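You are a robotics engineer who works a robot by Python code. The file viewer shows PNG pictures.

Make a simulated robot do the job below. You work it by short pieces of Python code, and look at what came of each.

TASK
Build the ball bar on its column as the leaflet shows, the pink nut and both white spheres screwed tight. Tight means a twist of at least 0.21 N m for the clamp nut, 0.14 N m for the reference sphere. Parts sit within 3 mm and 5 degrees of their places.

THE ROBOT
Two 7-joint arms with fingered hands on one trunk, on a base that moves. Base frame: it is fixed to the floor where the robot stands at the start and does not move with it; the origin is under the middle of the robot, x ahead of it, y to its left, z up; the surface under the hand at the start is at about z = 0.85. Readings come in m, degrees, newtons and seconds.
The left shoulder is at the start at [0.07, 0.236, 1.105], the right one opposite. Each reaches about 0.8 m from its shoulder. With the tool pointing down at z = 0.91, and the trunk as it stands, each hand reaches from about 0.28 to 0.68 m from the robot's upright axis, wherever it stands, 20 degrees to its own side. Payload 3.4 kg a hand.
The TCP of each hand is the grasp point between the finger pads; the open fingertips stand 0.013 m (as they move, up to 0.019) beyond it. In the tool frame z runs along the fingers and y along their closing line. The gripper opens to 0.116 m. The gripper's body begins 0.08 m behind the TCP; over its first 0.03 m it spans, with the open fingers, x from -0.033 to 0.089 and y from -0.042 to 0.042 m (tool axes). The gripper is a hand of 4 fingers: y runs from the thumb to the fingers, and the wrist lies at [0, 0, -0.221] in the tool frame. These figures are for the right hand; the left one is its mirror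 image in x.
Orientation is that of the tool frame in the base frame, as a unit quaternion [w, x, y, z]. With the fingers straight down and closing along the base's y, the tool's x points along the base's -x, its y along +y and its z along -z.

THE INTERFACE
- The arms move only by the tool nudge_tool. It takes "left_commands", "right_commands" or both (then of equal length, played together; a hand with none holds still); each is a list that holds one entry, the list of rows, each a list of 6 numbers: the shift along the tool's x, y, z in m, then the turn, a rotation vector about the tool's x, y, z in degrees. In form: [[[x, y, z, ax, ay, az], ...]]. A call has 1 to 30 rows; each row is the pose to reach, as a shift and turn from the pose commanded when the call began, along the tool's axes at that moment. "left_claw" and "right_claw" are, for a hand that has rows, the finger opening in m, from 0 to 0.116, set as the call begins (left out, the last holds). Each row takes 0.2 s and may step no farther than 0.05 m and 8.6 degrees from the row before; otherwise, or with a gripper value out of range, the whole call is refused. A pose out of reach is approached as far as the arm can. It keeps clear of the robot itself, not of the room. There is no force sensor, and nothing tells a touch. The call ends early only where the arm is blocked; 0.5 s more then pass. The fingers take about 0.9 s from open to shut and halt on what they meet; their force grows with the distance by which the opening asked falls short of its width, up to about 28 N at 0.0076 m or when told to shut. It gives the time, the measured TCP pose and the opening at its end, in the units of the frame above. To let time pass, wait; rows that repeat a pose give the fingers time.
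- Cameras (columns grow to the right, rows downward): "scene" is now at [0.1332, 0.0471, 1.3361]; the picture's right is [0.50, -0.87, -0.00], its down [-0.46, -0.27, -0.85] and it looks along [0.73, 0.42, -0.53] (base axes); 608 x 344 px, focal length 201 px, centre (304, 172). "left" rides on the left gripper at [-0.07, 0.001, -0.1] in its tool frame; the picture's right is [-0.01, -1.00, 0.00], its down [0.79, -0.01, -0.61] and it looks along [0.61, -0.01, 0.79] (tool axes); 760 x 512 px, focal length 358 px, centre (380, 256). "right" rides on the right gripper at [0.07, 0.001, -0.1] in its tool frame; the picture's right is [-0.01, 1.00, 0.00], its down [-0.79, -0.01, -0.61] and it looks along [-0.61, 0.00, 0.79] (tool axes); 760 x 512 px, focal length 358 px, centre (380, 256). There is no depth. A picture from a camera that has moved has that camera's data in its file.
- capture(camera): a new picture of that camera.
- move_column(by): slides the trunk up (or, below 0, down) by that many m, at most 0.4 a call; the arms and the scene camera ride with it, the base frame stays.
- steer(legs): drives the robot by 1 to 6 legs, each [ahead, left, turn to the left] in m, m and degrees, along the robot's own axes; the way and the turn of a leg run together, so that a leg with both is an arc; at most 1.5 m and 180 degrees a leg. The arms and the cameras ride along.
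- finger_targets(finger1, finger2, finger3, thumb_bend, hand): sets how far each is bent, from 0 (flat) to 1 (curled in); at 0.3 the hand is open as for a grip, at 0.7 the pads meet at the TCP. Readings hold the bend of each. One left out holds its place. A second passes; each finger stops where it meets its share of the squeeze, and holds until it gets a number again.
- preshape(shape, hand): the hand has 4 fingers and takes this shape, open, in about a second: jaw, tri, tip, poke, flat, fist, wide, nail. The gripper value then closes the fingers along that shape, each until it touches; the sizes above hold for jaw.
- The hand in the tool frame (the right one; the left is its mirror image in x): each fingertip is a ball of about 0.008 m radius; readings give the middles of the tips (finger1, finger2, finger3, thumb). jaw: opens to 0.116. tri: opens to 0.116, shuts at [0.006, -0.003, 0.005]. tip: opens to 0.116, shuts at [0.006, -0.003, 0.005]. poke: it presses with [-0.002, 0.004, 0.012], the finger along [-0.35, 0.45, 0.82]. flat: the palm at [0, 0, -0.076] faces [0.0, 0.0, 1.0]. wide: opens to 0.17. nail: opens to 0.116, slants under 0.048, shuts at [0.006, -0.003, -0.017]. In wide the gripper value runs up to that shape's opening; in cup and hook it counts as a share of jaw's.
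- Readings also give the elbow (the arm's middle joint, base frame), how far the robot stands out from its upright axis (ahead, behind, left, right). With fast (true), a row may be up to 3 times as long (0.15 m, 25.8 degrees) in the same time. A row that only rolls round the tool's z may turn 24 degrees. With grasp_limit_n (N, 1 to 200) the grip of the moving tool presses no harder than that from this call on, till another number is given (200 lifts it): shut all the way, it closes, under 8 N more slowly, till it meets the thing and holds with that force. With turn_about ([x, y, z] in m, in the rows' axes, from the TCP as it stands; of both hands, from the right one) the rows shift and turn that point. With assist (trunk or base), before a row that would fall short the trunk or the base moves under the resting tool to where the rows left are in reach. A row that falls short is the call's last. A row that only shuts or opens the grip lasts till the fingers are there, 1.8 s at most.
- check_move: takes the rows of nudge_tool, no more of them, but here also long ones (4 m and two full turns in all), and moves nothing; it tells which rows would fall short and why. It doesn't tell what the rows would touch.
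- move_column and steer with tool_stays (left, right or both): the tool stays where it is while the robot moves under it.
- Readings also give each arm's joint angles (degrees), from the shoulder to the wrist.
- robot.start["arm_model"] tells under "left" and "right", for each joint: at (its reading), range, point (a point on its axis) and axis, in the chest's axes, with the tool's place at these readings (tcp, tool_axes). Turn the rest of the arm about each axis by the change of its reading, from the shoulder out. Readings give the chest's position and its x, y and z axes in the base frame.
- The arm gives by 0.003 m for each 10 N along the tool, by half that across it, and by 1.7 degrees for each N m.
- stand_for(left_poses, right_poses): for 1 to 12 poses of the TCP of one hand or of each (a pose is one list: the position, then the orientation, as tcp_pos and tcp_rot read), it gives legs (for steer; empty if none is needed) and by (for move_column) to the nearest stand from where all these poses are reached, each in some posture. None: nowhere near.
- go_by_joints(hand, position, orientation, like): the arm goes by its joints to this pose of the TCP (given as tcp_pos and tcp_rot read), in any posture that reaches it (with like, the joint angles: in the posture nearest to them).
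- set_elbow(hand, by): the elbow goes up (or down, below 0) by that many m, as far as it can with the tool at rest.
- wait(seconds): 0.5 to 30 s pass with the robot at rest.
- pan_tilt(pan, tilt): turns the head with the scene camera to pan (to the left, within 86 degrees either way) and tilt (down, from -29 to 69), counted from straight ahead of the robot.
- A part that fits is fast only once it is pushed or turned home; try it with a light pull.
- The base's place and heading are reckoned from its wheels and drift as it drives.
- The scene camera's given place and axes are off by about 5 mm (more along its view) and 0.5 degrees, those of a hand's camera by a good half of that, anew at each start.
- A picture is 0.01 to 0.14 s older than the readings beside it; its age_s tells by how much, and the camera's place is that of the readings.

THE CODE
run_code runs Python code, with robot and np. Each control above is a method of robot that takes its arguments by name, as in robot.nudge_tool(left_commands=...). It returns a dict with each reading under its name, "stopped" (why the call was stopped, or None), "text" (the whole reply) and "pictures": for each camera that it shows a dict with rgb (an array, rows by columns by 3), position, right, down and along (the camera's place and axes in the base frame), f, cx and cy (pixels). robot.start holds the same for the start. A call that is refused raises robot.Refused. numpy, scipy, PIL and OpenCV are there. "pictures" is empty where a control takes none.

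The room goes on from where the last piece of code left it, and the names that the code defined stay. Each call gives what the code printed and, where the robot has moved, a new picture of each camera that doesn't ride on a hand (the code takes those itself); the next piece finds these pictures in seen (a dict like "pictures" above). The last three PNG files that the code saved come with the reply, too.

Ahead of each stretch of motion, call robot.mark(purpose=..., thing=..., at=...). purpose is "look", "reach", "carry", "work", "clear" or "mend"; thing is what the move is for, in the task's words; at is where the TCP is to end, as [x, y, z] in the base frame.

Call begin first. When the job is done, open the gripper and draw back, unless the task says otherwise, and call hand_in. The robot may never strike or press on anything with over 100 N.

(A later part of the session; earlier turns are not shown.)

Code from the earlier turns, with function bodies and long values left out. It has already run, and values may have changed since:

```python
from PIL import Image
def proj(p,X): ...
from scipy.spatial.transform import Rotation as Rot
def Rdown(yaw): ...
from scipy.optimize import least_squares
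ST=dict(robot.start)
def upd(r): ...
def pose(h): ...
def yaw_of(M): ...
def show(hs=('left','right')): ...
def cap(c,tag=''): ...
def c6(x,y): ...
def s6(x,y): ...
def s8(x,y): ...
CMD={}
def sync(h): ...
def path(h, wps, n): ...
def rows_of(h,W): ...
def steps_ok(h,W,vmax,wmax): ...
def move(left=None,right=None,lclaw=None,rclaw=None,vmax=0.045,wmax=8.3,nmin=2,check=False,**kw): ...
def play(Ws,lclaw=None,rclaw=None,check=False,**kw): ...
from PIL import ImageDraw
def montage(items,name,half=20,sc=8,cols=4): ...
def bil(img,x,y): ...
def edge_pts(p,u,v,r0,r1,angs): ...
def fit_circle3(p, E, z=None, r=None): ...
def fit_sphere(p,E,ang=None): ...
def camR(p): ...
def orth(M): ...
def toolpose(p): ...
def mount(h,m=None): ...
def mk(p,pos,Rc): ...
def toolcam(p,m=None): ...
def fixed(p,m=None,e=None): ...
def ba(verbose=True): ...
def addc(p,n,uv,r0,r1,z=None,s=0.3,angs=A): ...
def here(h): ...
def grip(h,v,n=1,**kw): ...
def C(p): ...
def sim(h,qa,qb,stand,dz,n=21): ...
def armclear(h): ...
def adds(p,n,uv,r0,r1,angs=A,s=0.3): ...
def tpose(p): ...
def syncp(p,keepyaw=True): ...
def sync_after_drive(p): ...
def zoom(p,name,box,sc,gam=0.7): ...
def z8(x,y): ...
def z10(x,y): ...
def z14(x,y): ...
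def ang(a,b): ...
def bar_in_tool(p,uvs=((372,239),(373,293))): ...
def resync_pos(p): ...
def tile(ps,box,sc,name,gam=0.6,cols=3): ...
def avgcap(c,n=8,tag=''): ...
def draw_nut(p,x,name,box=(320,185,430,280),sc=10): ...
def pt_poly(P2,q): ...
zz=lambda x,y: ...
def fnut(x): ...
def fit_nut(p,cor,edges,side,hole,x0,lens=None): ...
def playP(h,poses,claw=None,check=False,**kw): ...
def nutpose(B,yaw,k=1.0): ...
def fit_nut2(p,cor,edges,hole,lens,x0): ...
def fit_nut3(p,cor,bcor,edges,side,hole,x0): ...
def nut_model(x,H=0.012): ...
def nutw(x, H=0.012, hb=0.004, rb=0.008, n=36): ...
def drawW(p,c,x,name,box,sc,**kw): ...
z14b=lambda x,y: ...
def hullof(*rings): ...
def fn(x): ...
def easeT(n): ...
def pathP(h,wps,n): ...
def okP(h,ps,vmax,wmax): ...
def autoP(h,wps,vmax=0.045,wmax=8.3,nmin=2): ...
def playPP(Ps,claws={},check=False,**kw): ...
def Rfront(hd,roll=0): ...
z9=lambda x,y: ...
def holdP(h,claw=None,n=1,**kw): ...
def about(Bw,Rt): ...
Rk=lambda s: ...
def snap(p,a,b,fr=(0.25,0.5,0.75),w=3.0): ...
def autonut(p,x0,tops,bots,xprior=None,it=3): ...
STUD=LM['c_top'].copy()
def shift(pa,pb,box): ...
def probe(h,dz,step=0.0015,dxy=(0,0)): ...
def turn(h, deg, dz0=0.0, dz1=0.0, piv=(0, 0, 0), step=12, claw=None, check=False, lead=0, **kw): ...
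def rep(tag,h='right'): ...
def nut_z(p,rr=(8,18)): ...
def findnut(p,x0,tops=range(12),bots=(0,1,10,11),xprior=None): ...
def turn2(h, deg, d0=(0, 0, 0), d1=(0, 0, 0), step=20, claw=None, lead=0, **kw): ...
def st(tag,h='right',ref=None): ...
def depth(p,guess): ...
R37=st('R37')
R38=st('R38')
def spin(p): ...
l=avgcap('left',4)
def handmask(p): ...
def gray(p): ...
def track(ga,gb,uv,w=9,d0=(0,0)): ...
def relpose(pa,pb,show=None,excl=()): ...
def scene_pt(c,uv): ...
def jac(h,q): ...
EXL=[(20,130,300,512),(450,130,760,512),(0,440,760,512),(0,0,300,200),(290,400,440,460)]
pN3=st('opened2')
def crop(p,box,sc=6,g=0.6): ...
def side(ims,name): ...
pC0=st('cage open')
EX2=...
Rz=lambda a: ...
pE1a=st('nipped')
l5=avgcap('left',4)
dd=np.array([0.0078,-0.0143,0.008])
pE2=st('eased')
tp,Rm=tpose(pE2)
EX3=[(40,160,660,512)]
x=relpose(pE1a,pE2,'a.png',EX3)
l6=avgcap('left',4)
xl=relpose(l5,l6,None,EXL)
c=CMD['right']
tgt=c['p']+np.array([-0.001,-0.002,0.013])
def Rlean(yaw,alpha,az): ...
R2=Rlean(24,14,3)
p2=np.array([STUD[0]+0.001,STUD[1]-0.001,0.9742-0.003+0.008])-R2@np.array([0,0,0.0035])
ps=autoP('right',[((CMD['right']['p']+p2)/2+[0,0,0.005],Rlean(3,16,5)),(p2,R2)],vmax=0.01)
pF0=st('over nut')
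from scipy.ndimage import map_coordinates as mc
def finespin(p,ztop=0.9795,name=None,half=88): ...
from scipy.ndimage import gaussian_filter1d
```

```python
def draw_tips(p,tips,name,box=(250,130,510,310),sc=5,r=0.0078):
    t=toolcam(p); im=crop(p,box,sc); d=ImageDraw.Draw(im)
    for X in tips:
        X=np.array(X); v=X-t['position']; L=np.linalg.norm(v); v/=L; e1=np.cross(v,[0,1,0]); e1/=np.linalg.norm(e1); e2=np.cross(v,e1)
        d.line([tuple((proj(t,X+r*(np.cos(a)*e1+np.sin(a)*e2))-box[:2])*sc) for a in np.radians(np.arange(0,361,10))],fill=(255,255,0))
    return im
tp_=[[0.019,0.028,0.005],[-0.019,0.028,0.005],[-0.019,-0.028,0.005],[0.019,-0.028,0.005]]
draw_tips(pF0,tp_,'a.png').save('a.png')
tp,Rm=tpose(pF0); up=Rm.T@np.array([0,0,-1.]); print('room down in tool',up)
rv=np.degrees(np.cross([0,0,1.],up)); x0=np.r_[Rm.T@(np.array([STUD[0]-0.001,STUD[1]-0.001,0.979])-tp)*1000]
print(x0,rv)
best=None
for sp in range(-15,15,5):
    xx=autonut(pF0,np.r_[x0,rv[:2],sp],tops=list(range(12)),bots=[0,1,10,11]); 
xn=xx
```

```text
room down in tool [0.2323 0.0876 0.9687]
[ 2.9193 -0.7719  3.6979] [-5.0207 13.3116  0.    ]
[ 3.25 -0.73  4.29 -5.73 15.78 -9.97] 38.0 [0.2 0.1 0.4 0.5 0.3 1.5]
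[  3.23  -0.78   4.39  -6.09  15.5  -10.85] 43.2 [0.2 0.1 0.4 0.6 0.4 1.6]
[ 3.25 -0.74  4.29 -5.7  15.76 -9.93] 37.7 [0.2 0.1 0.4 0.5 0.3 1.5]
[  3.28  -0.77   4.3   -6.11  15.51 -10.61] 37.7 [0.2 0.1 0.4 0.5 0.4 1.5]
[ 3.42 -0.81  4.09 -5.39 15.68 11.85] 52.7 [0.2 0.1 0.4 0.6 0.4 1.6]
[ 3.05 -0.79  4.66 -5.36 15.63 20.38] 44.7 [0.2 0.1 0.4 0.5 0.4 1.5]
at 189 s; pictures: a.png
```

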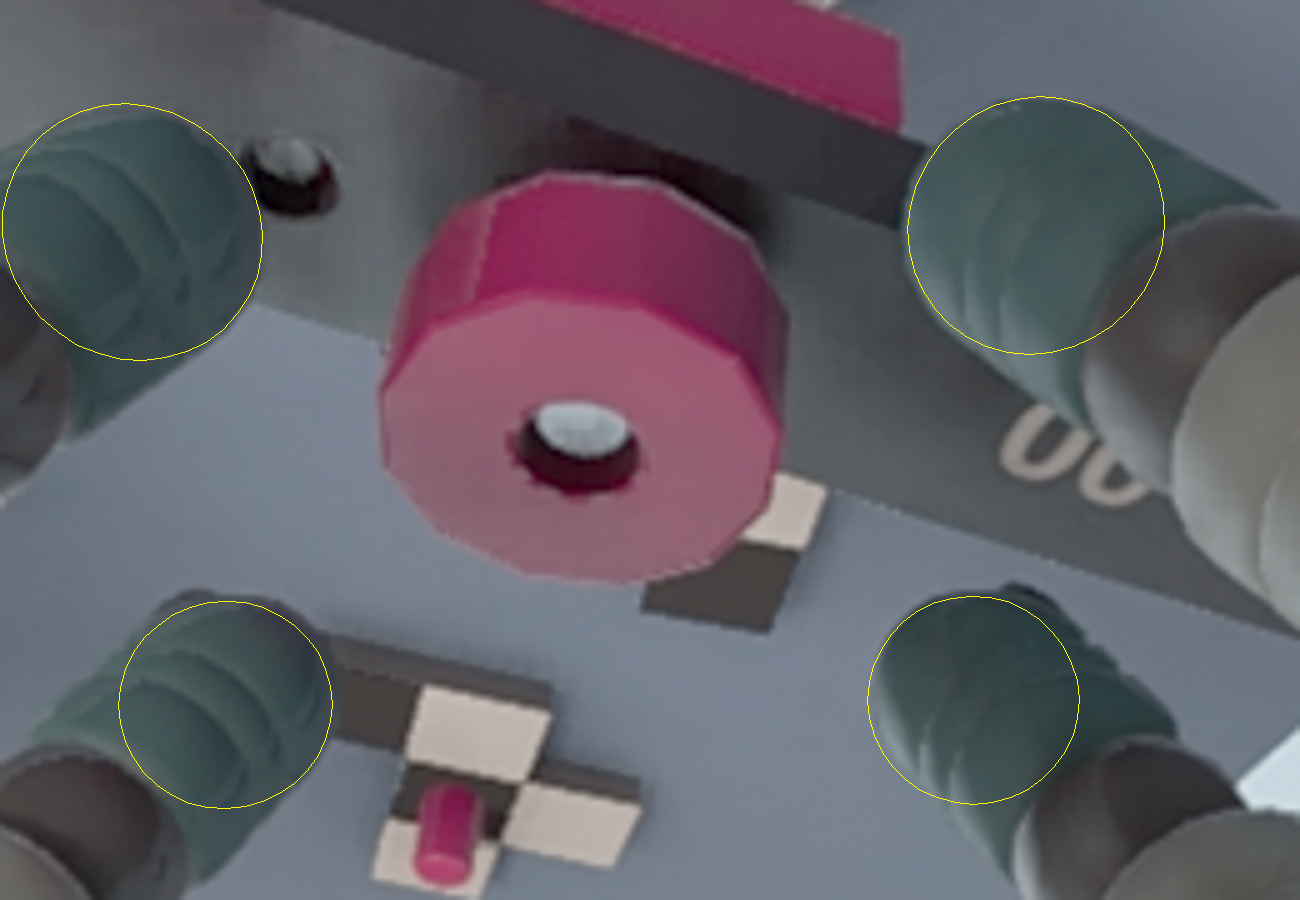

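```python
c=CMD['right']; Pc=c['p']+c['R']@np.array([0.00363,-0.00033,0.0104])
R3=Rlean(21,15,3); p3=Pc-R3@np.array([0,0,0.0035])
robot.mark(purpose='reach',thing='pink nut',at=[float(v) for v in p3])
playPP({'right':autoP('right',[(p3,R3)],vmax=0.004)},claws={'right':0.018})
pG0=st('around nut'); print(ST['right_fingertips'])
robot.mark(purpose='work',thing='pink nut',at=[float(v) for v in p3])
holdP('right',0.0,n=1)
pG1=st('caged lean'); print(ST['right_fingertips'],ST['right_bend'])
EX4=[(60,140,680,512),(0,330,760,512)]
x=relpose(pG0,pG1,None,EX4)
tp,Rm=tpose(pG1)
print('tips in room rel. stud',[np.round((tp+Rm@np.array(t)-STUD)*1000,1) for t in ST['right_fingertips']])
side([crop(q,(280,120,470,330),4) for q in (pG0,pG1)],'a.png')
l7=avgcap('left',4); side([crop(q,(300,360,460,460),5) for q in (l6,l7)],'b.png')
```

```text
around nut tcp-ref [-0.8  0.   0.7] tcp-cmd [0.6 2.8 2.2] yaw 21.6 lag 0.20 q [36.5, 26.4, -62.1, 105.1, -148.3, 91.1, 130.2] tips y [0.008, 0.0093, -0.011, -0.0106] t 189.5
[[0.0192, 0.008, 0.0016], [-0.019, 0.0093, 0.0018], [-0.0195, -0.011, 0.0021], [0.0194, -0.0106, 0.0024]]
caged lean tcp-ref [-1.4  0.4  2.8] tcp-cmd [-0.1  3.2  4.3] yaw 21.6 lag -0.04 q [36.4, 26.6, -62.1, 105.6, -148.7, 91.0, 130.6] tips y [0.012, 0.0042, -0.0111, -0.0037] t 190.8
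[[0.0199, 0.012, 0.0035], [-0.0191, 0.0042, 0.0024], [-0.0188, -0.0111, 0.0055], [0.0194, -0.0037, 0.0043]] [0.68, 0.72, 0.68, 0.71]
tool shift mm [ 0.1   0.78 -2.  ] turn deg [ 0.075 -0.56   0.252] sd [0.019 0.023 0.033 0.005 0.007 0.005] inliers 29 / 58
tips in room rel. stud [array([-22.6,   4.6,  -6.5]), array([14.9, 11.2,  5. ]), array([20.8, -3.2,  3.2]), array([-16.5,  -9.9,  -5.9])]
at 191 s; pictures: scene, a.png, b.png
```

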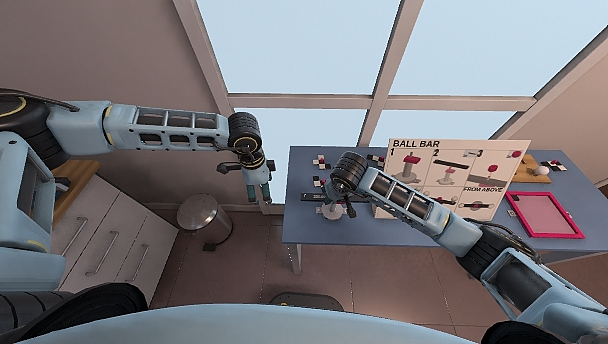

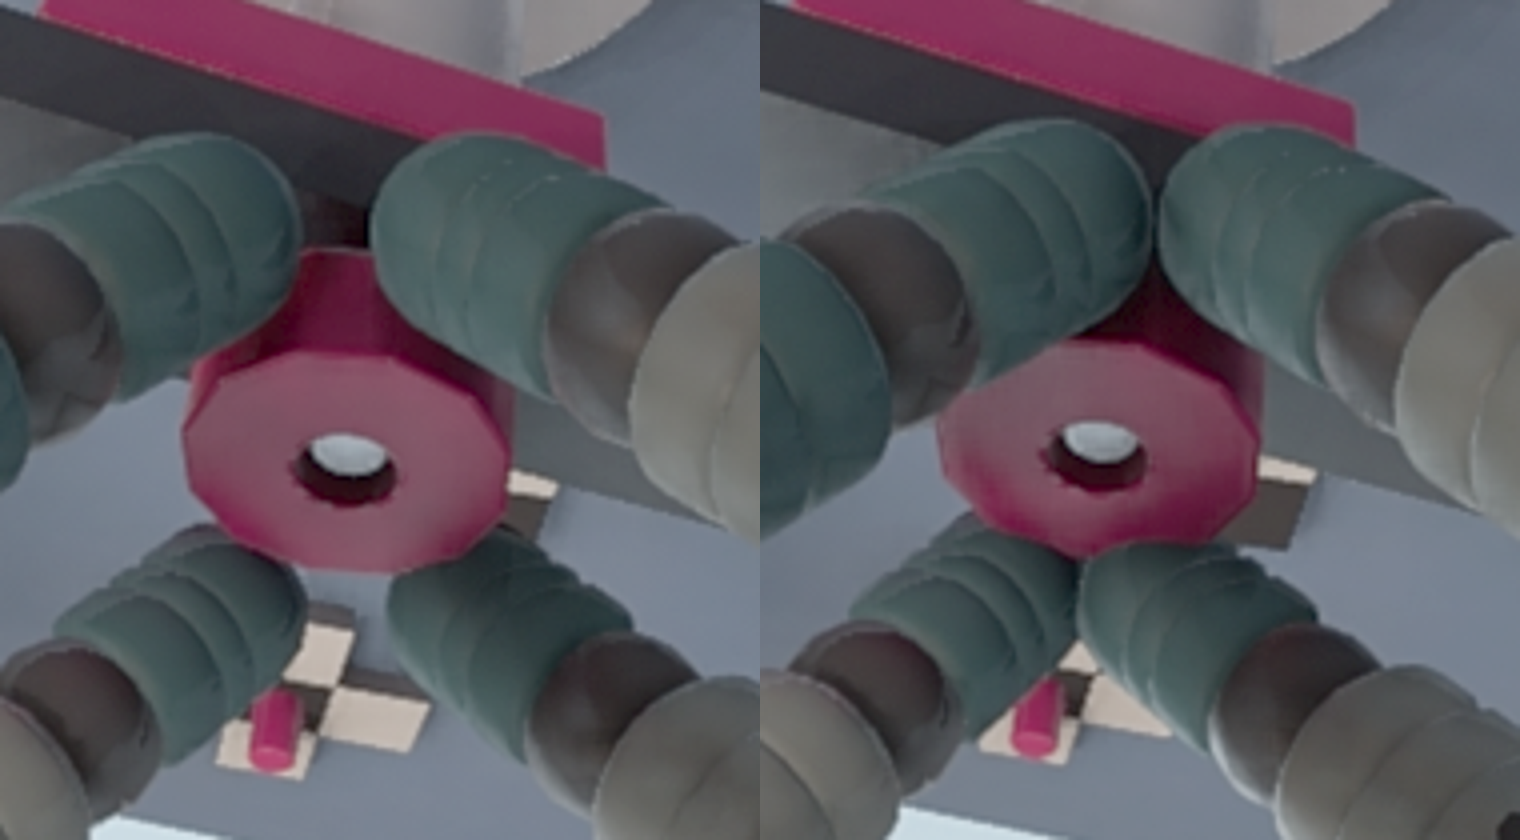

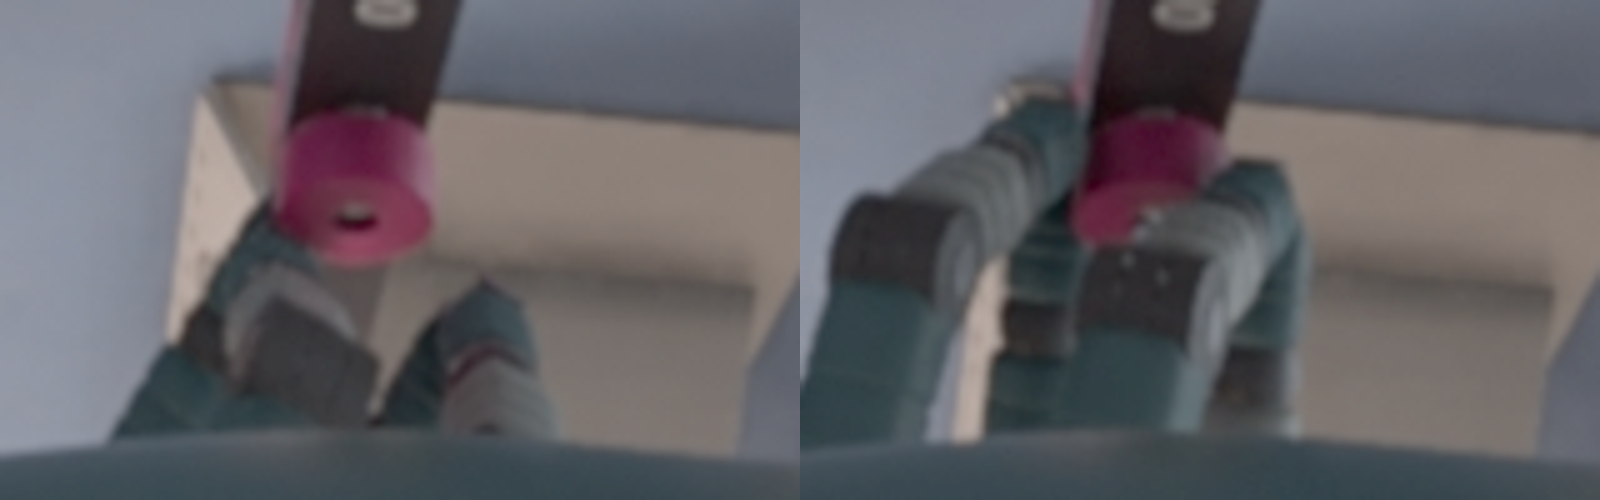

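```python
robot.mark(purpose='mend',thing='pink nut',at=[float(v) for v in CMD['right']['p']])
holdP('right',0.022,n=2)
pG2=st('settled'); print(ST['right_fingertips'],ST['right_bend'])
x=relpose(pG1,pG2,None,EX4); x=relpose(pG0,pG2,None,EX4)
tp,Rm=tpose(pG2)
print('tips in room rel. stud',[np.round((tp+Rm@np.array(t)-STUD)*1000,1) for t in ST['right_fingertips']])
up=Rm.T@np.array([0,0,-1.]); rv=np.degrees(np.cross([0,0,1.],up)); x0=Rm.T@(np.array([STUD[0]-0.001,STUD[1]-0.001,0.979])-tp)*1000; print(x0,rv)
xx=autonut(pG2,np.r_[x0,rv[:2],-13],tops=list(range(12)),bots=[0,11]); finespin(pG2,half=50)
side([crop(q,(280,120,470,330),4) for q in (pG1,pG2)],'a.png')
l8=avgcap('left',4); side([crop(q,(300,360,460,460),5) for q in (l7,l8)],'b.png')
```

```text
settled tcp-ref [-1.5  0.5  2.6] tcp-cmd [-0.2  3.2  4.1] yaw 21.6 lag 0.13 q [36.6, 26.4, -62.2, 105.4, -148.7, 91.3, 130.5] tips y [0.0199, 0.0185, -0.0194, -0.0217] t 192.4
[[0.0191, 0.0199, 0.0049], [-0.0191, 0.0185, 0.0051], [-0.0185, -0.0194, 0.0047], [0.0182, -0.0217, 0.0052]] [0.62, 0.62, 0.63, 0.61]
tool shift mm [0.09 0.05 0.38] turn deg [ 0.179  0.211 -0.171] sd [0.015 0.016 0.023 0.005 0.008 0.005] inliers 30 / 51
tool shift mm [ 0.12  0.83 -1.67] turn deg [ 0.259 -0.31   0.073] sd [0.017 0.023 0.033 0.004 0.007 0.005] inliers 28 / 58
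tips in room rel. stud [array([-24.4,  12.2,  -8.5]), array([10.5, 24.6,  0.8]), array([ 23.1, -11. ,   4.3]), array([ -9. , -26.3,  -5. ])]
[ 0.094  -1.5545  0.3168] [-4.9731 14.1026  0.    ]
[ -0.38  -1.32   0.38  -5.05  15.72 -12.27] 40.3 [0.3 0.1 0.4 0.5 0.4 1.8]
settled vertex at 4.06 deg amp 0.185 res 0.058 ctr [-1.6 -0.9]
at 192 s; pictures: scene, a.png, b.png
```

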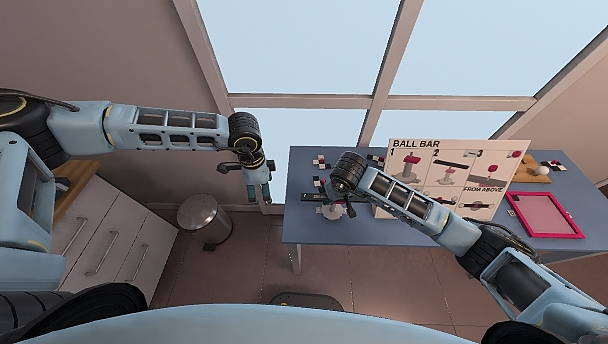

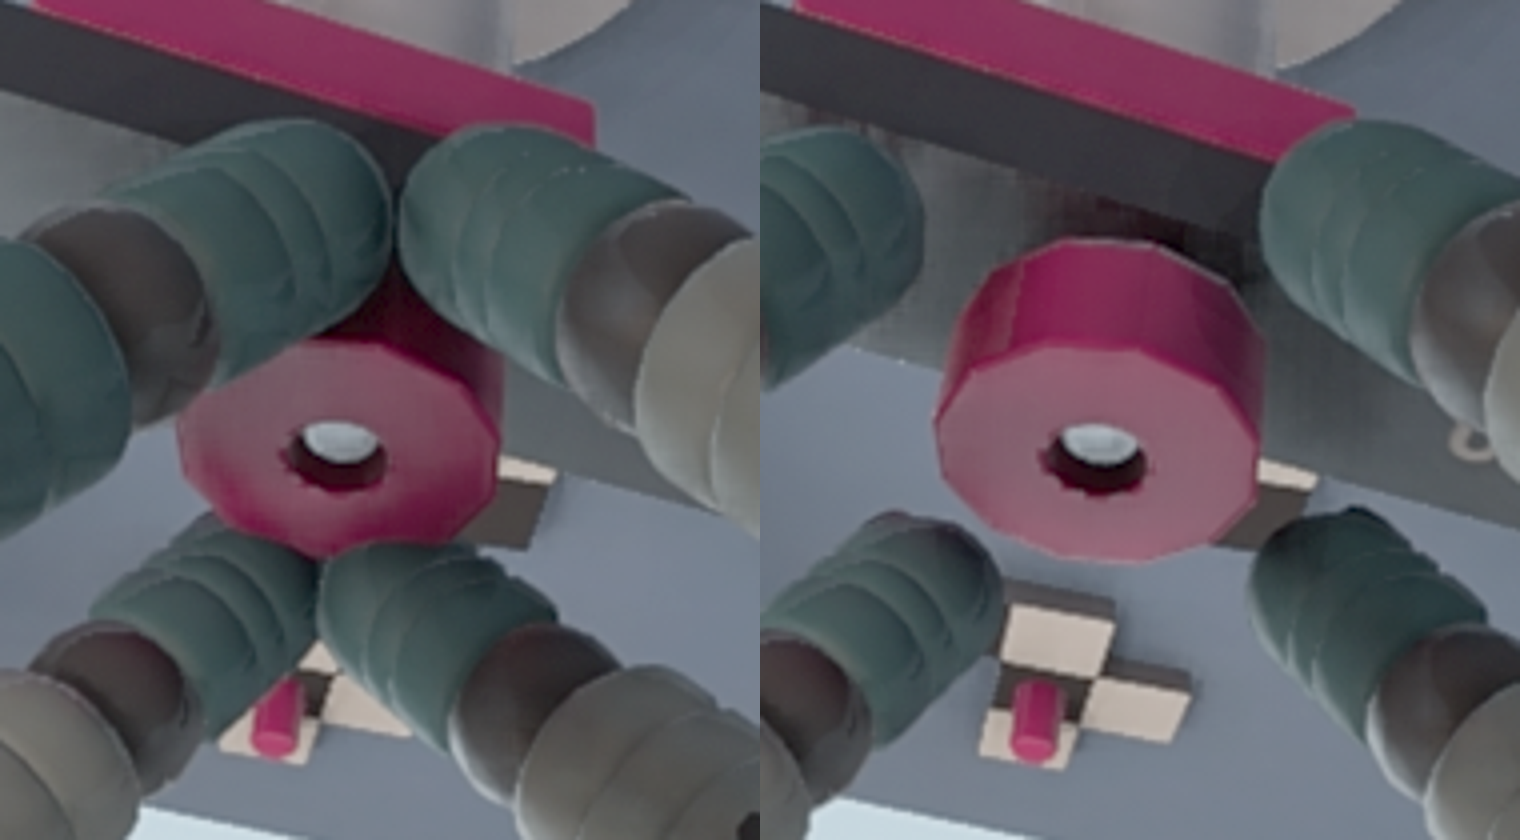

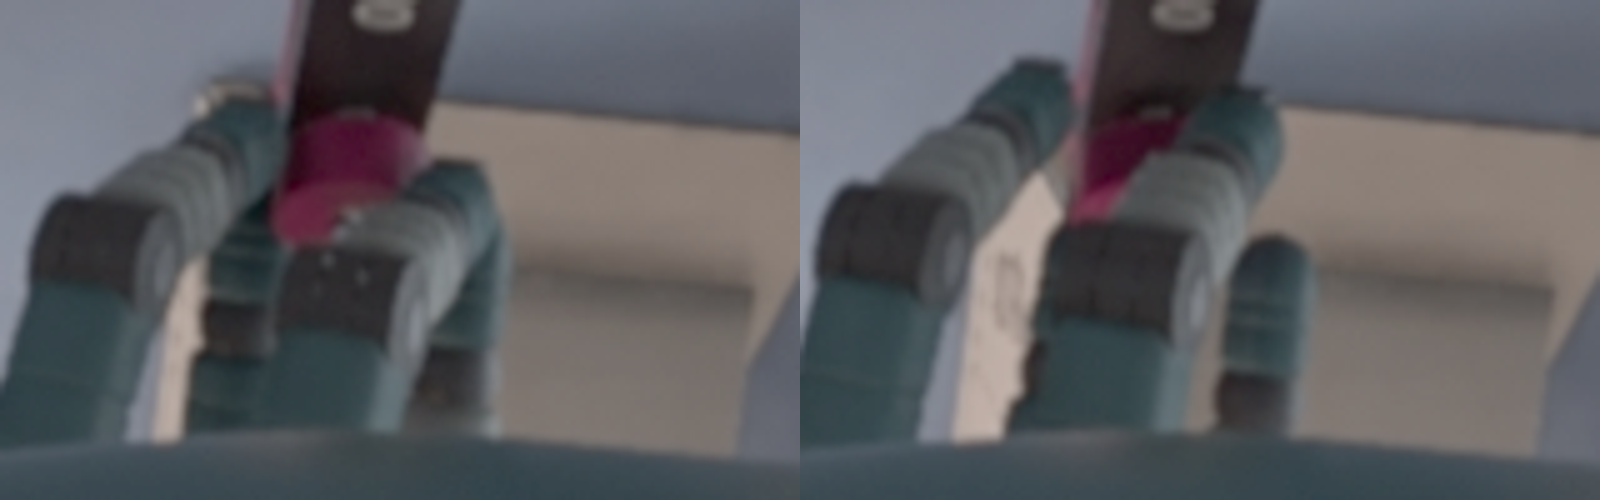

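```python
R4=Rlean(91,4,91)
Ppin=STUD+np.array([-0.00075,-0.0013,-0.0011-0.0035-0.0022])   # where the pinch's middle is to be, in commanded terms
p4=Ppin-R4@np.array([0.0186,0,0.0035])
robot.mark(purpose='reach',thing='pink nut',at=[float(v) for v in p4])
c=CMD['right']
ps=autoP('right',[(c['p']+[0,0,0.018],c['R']),(p4+[0,0,0.02],R4)],vmax=0.015)
playPP({'right':ps})
upd(robot.preshape(shape='tip',hand='right')); print(ST['right_fingertips'],ST['right_bend'],ST['right_shape'])
pH0=st('tip above')
Image.fromarray(pH0['rgb']).resize((1140,768),Image.BICUBIC).save('a.png')
```

```text
[[0.0187, 0.0641, 0.0058], [-0.0193, 0.0635, 0.0049], [-0.0188, -0.0636, 0.0054], [0.0181, -0.0652, 0.0055]] [0.31, 0.31, 0.31, 0.31] tip
tip above tcp-ref [-1.2 18.7 19.2] tcp-cmd [-0.2  1.7  1.2] yaw 91.0 lag 0.21 q [51.5, 24.2, -69.0, 93.7, -122.4, 90.8, 60.0] tips y [0.0641, 0.0635, -0.0636, -0.0652] t 196.3
at 196 s; pictures: scene, a.png
```

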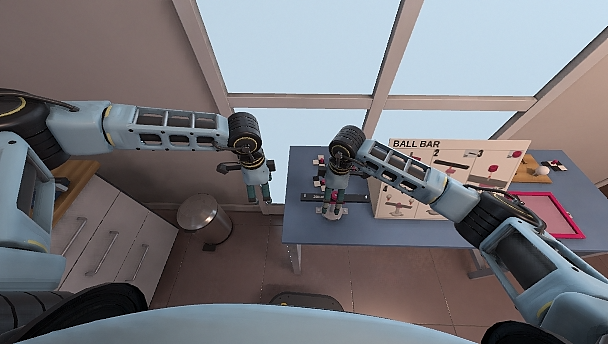

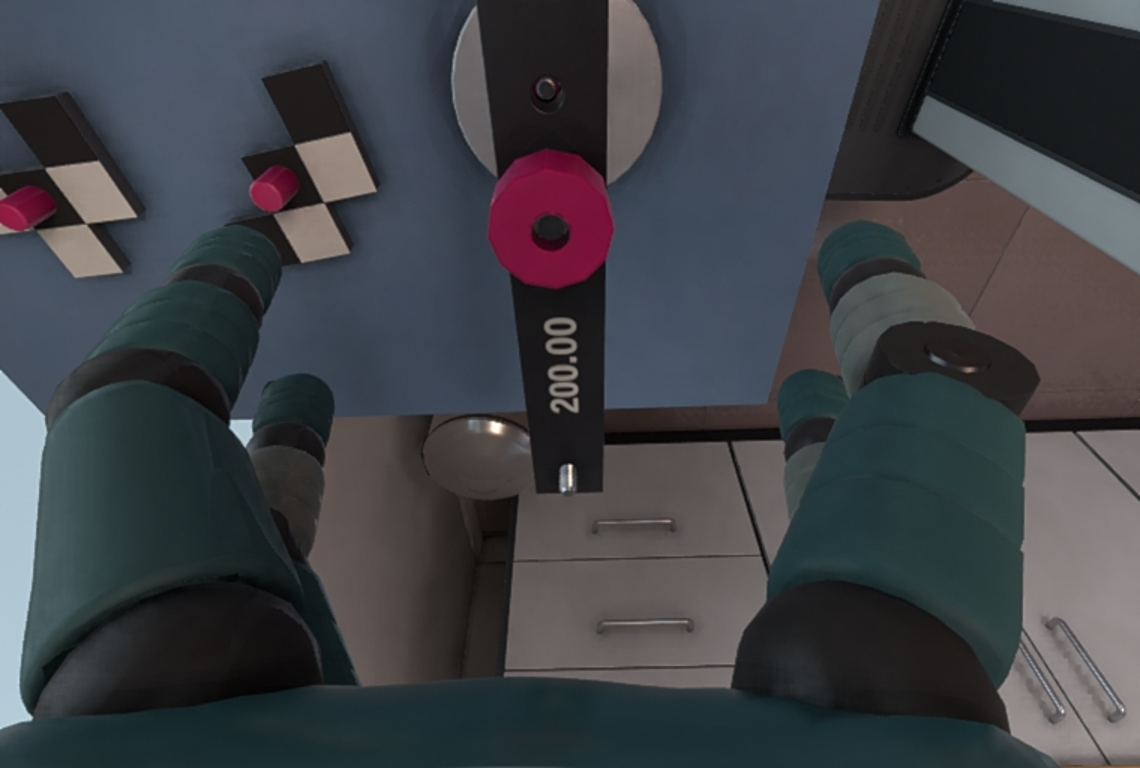

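```python
playPP({'right':autoP('right',[(p4,R4)],vmax=0.008,nmin=5)},claws={'right':0.045})
pH1=st('tip down'); print(ST['right_fingertips'],ST['right_bend'])
tp,Rm=tpose(pH1); up=Rm.T@np.array([0,0,-1.]); rv=np.degrees(np.cross([0,0,1.],up)); x0=Rm.T@(STUD+np.array([-0.0012,-0.0004,0.00185])-tp)*1000; print(x0,rv)
xx=autonut(pH1,np.r_[x0,rv[:2],-4],tops=list(range(12)),bots=[0,11])
cam=toolcam(pH1)['position']*1000; print('scaled',cam+(xx[:3]-cam)*1.02); finespin(pH1)
crop(pH1,(230,80,530,330),4).save('a.png')
```

```text
tip down tcp-ref [-1.8 19.7 -0.9] tcp-cmd [-0.7  2.7  1.1] yaw 91.0 lag 0.19 q [50.2, 23.7, -70.2, 91.5, -123.7, 88.3, 59.1] tips y [0.028, 0.0285, -0.0266, -0.0281] t 197.9
[[0.0188, 0.028, 0.0045], [-0.0187, 0.0285, 0.004], [-0.0187, -0.0266, 0.0041], [0.0192, -0.0281, 0.0041]] [0.56, 0.57, 0.57, 0.55]
[19.8974 -0.1647 -4.2506] [ 0.0695  4.1825 -0.    ]
[20.73 -0.2  -4.87  0.42  3.67 -2.61] 25.8 [0.1 0.  0.2 0.6 0.4 1.1]
scaled [19.8137 -0.2922 -2.9908]
tip down vertex at 4.04 deg amp 0.170 res 0.052 ctr [-1.1 -1.7]
at 198 s; pictures: scene, a.png
```

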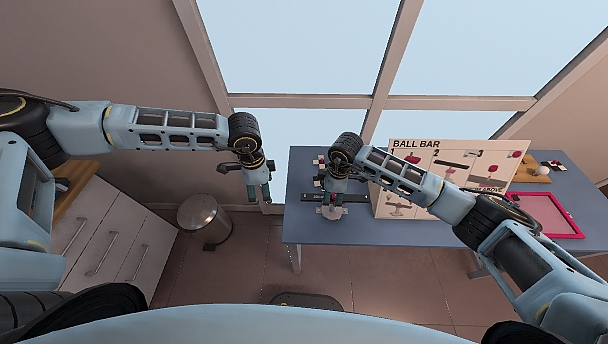

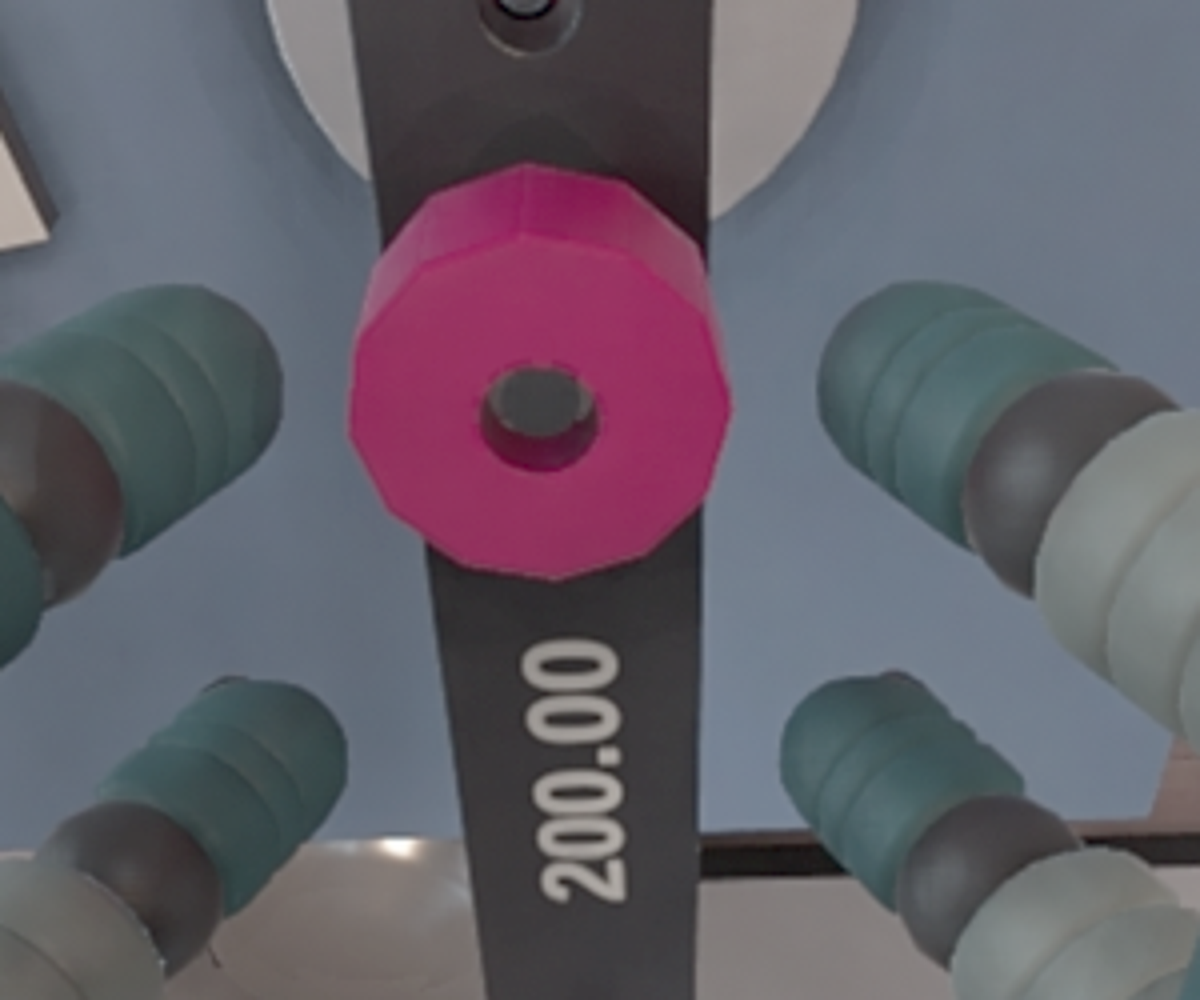

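```python
c=CMD['right']; p5=c['p']+c['R']@np.array([0.0014,-0.0002,0])
playPP({'right':[(p5,c['R'])]})
pH1b=st('centred')
robot.mark(purpose='work',thing='pink nut',at=[float(v) for v in p5])
holdP('right',0.0,n=1)
pH2=st('tip shut'); print(ST['right_fingertips'],ST['right_bend'],ST['right_finger_gap'])
x=relpose(pH1b,pH2,None,EX2+[(250,100,520,260)])
side([crop(q,(230,80,530,330),3) for q in (pH1b,pH2)],'a.png')
```

```text
centred tcp-ref [-1.8 17.5 -1.6] tcp-cmd [-1.   1.9  0.5] yaw 91.0 lag 0.18 q [50.1, 24.0, -70.2, 91.6, -123.7, 88.2, 59.0] tips y [0.0294, 0.0299, -0.0297, -0.0299] t 198.5
tip shut tcp-ref [-1.7 17.3 -1.5] tcp-cmd [-0.8  1.6  0.6] yaw 91.0 lag 0.18 q [50.1, 24.0, -70.2, 91.6, -123.7, 88.2, 59.0] tips y [0.0214, 0.0119, -0.0117, -0.02] t 199.9
[[0.019, 0.0214, 0.0046], [-0.0189, 0.0119, 0.0052], [-0.019, -0.0117, 0.0048], [0.0191, -0.02, 0.0055]] [0.61, 0.67, 0.67, 0.62] 0.0172
tool shift mm [ 0.28 -0.17 -0.1 ] turn deg [-0.011  0.026  0.012] sd [0.019 0.015 0.035 0.007 0.008 0.005] inliers 26 / 32
at 200 s; pictures: scene, a.png
```

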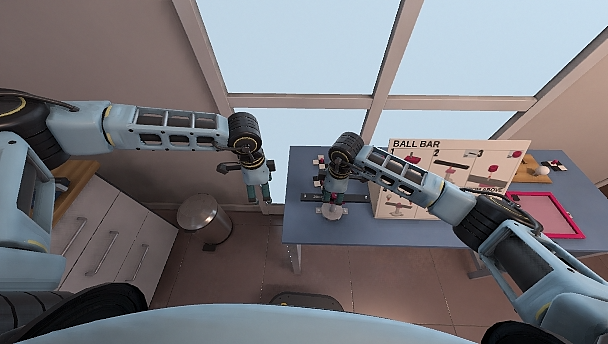

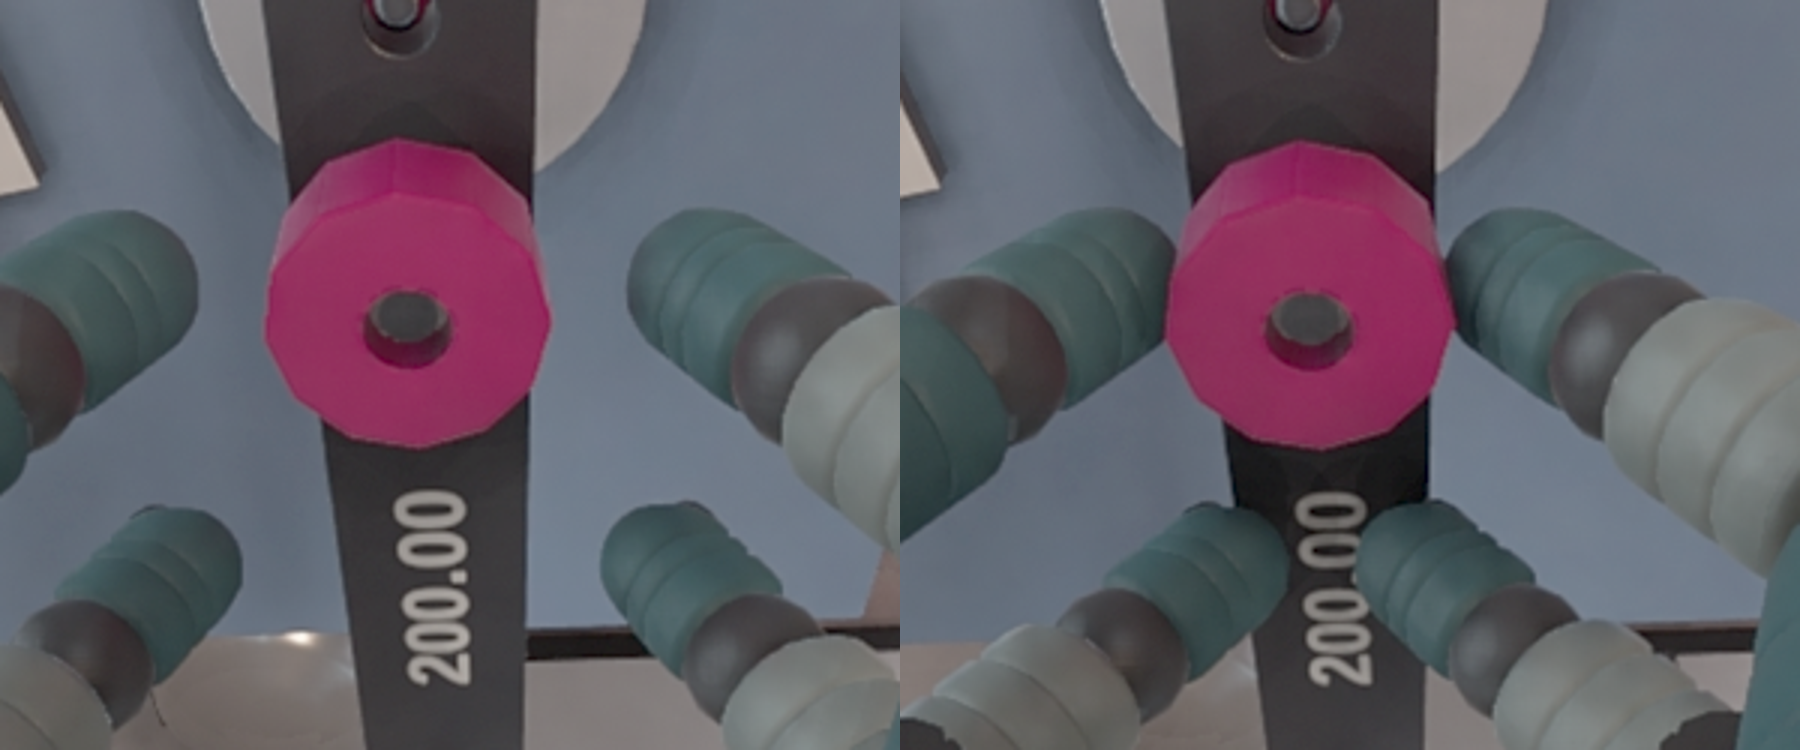

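```python
upd(robot.wait(seconds=1.5))
pH3=st('tip shut 2'); print(ST['right_fingertips'],ST['right_bend'],ST['right_finger_gap'])
x=relpose(pH1b,pH3,None,EX2+[(250,100,520,260)])
side([crop(q,(230,80,530,330),3) for q in (pH2,pH3)],'a.png')
```

```text
tip shut 2 tcp-ref [-0.7 18.2 -2.1] tcp-cmd [0.2 2.6 0. ] yaw 91.0 lag -0.03 q [50.0, 24.0, -70.1, 91.5, -123.7, 88.1, 59.1] tips y [0.0193, 0.0038, -0.0051, -0.0176] t 201.4
[[0.019, 0.0193, 0.0043], [-0.0195, 0.0038, 0.0035], [-0.0182, -0.0051, 0.0031], [0.0187, -0.0176, 0.004]] [0.63, 0.72, 0.72, 0.62] 0.0151
tool shift mm [-0.08 -0.73  0.71] turn deg [-0.09  -0.053  0.21 ] sd [0.021 0.016 0.026 0.005 0.007 0.004] inliers 26 / 32
at 201 s; pictures: scene, a.png
```

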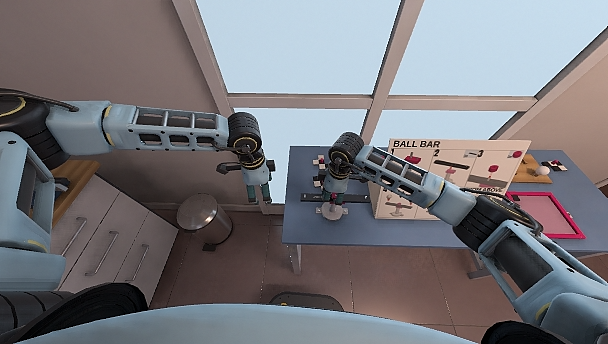

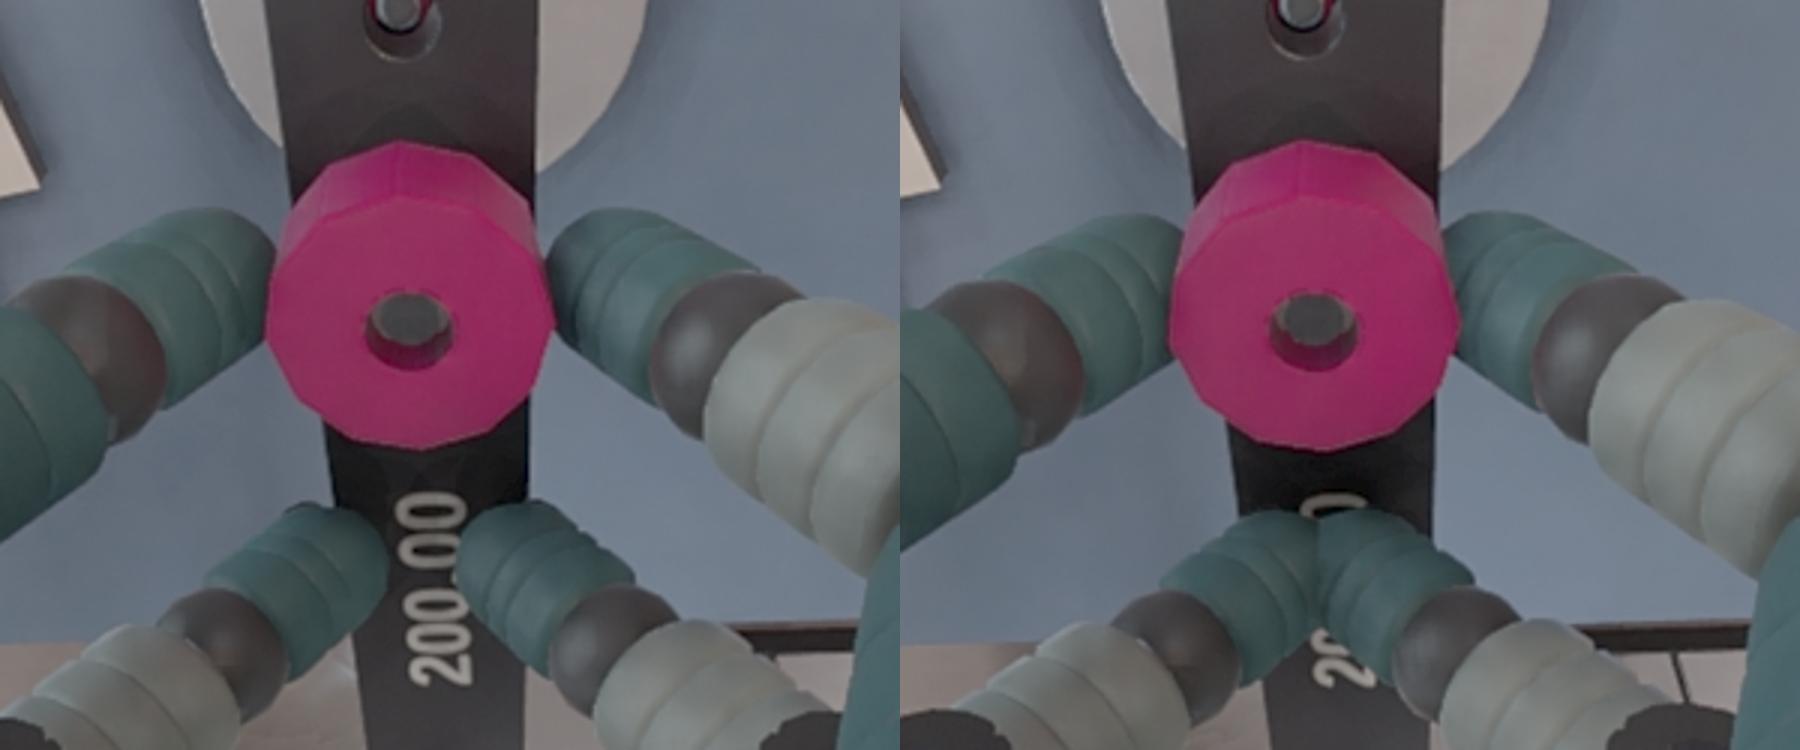

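```python
upd(robot.finger_targets(finger1=0.8,thumb_bend=0.8,finger2=0.64,finger3=0.64,hand='right'))
pH4=st('targets'); print(ST['right_fingertips'],ST['right_bend'],ST['right_finger_gap'])
upd(robot.wait(seconds=1.0))
pH5=st('targets 2'); print(ST['right_fingertips'],ST['right_bend'],ST['right_finger_gap'])
x=relpose(pH1b,pH5,None,EX2+[(250,100,520,260)])
side([crop(q,(230,80,530,330),3) for q in (pH3,pH5)],'a.png')
```

```text
targets tcp-ref [-0.  18.2  0.7] tcp-cmd [0.8 2.6 2.9] yaw 91.0 lag 0.16 q [50.3, 24.1, -70.2, 92.2, -124.1, 88.3, 59.3] tips y [0.021, 0.017, -0.0157, -0.0168] t 202.5
[[0.0186, 0.021, 0.0059], [-0.0186, 0.017, 0.0045], [-0.0187, -0.0157, 0.0053], [0.0188, -0.0168, 0.0085]] [0.6, 0.64, 0.64, 0.68] 0.0234
targets 2 tcp-ref [-0.1 18.2  0.8] tcp-cmd [0.7 2.6 2.9] yaw 91.0 lag 0.17 q [50.3, 24.1, -70.2, 92.2, -124.1, 88.3, 59.4] tips y [0.021, 0.017, -0.0157, -0.0168] t 203.5
[[0.0186, 0.021, 0.0059], [-0.0186, 0.017, 0.0045], [-0.0187, -0.0157, 0.0053], [0.0188, -0.0168, 0.0085]] [0.6, 0.64, 0.64, 0.69] 0.0234
tool shift mm [ 0.21 -2.15 -2.28] turn deg [0.577 0.141 0.01 ] sd [0.017 0.03  0.039 0.008 0.014 0.007] inliers 22 / 32
at 204 s; pictures: scene, a.png
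```

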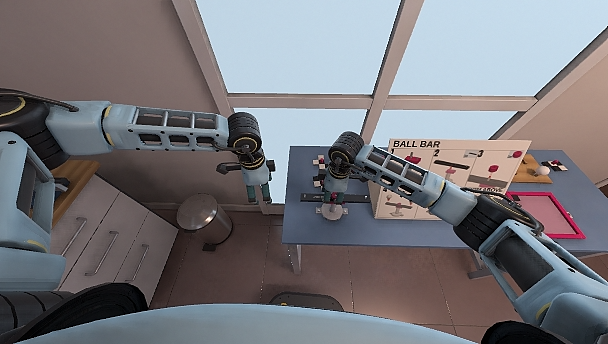

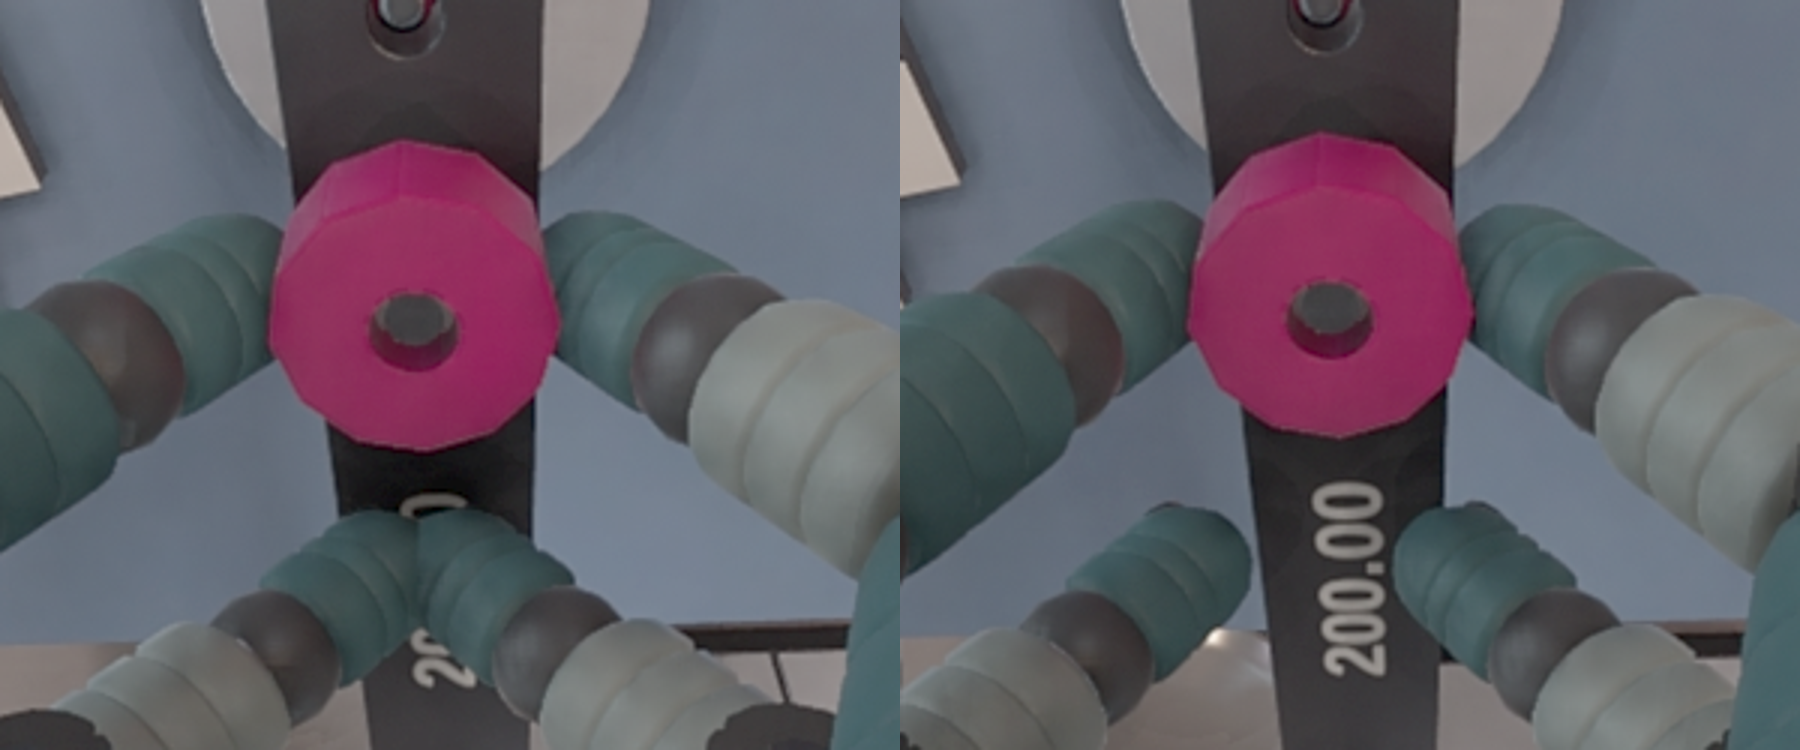

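```python
c=CMD['right']; R6=Rdown(91); p6=STUD+np.array([-0.00075,-0.0015,-0.0011])
robot.mark(purpose='reach',thing='pink nut',at=[float(v) for v in p6])
ps=[(c['p'],c['R'])]*2+autoP('right',[(p6,R6)],vmax=0.01)
playPP({'right':ps},claws={'right':0.04})
pI0=st('cage open')
robot.mark(purpose='work',thing='pink nut',at=[float(v) for v in p6])
holdP('right',0.0,n=1); upd(robot.wait(seconds=0.8))
pI1=st('caged'); print(ST['right_fingertips'],ST['right_bend'])
x=relpose(pI0,pI1,None,EX2)
side([crop(q,(280,140,470,330),4) for q in (pI0,pI1)],'a.png')
```

```text
cage open tcp-ref [-1.1  1.5 -0.2] tcp-cmd [-0.3  3.   0.9] yaw 91.0 lag 0.07 q [51.2, 24.7, -71.4, 92.3, -124.8, 91.0, 59.8] tips y [0.0286, 0.0281, -0.0282, -0.0282] t 205.5
caged tcp-ref [-0.4 -0.8 -1. ] tcp-cmd [0.4 0.7 0.1] yaw 91.0 lag 0.05 q [51.2, 24.9, -71.4, 92.4, -124.9, 91.0, 59.7] tips y [0.0045, 0.0041, -0.0022, -0.0009] t 208.4
[[0.0187, 0.0045, 0.0019], [-0.019, 0.0041, 0.003], [-0.0184, -0.0022, 0.0034], [0.0195, -0.0009, 0.0023]] [0.72, 0.72, 0.73, 0.72]
tool shift mm [ 1.41 -0.84  0.35] turn deg [-0.012 -0.002  0.051] sd [0.028 0.024 0.027 0.005 0.007 0.004] inliers 24 / 31
at 208 s; pictures: scene, a.png
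```

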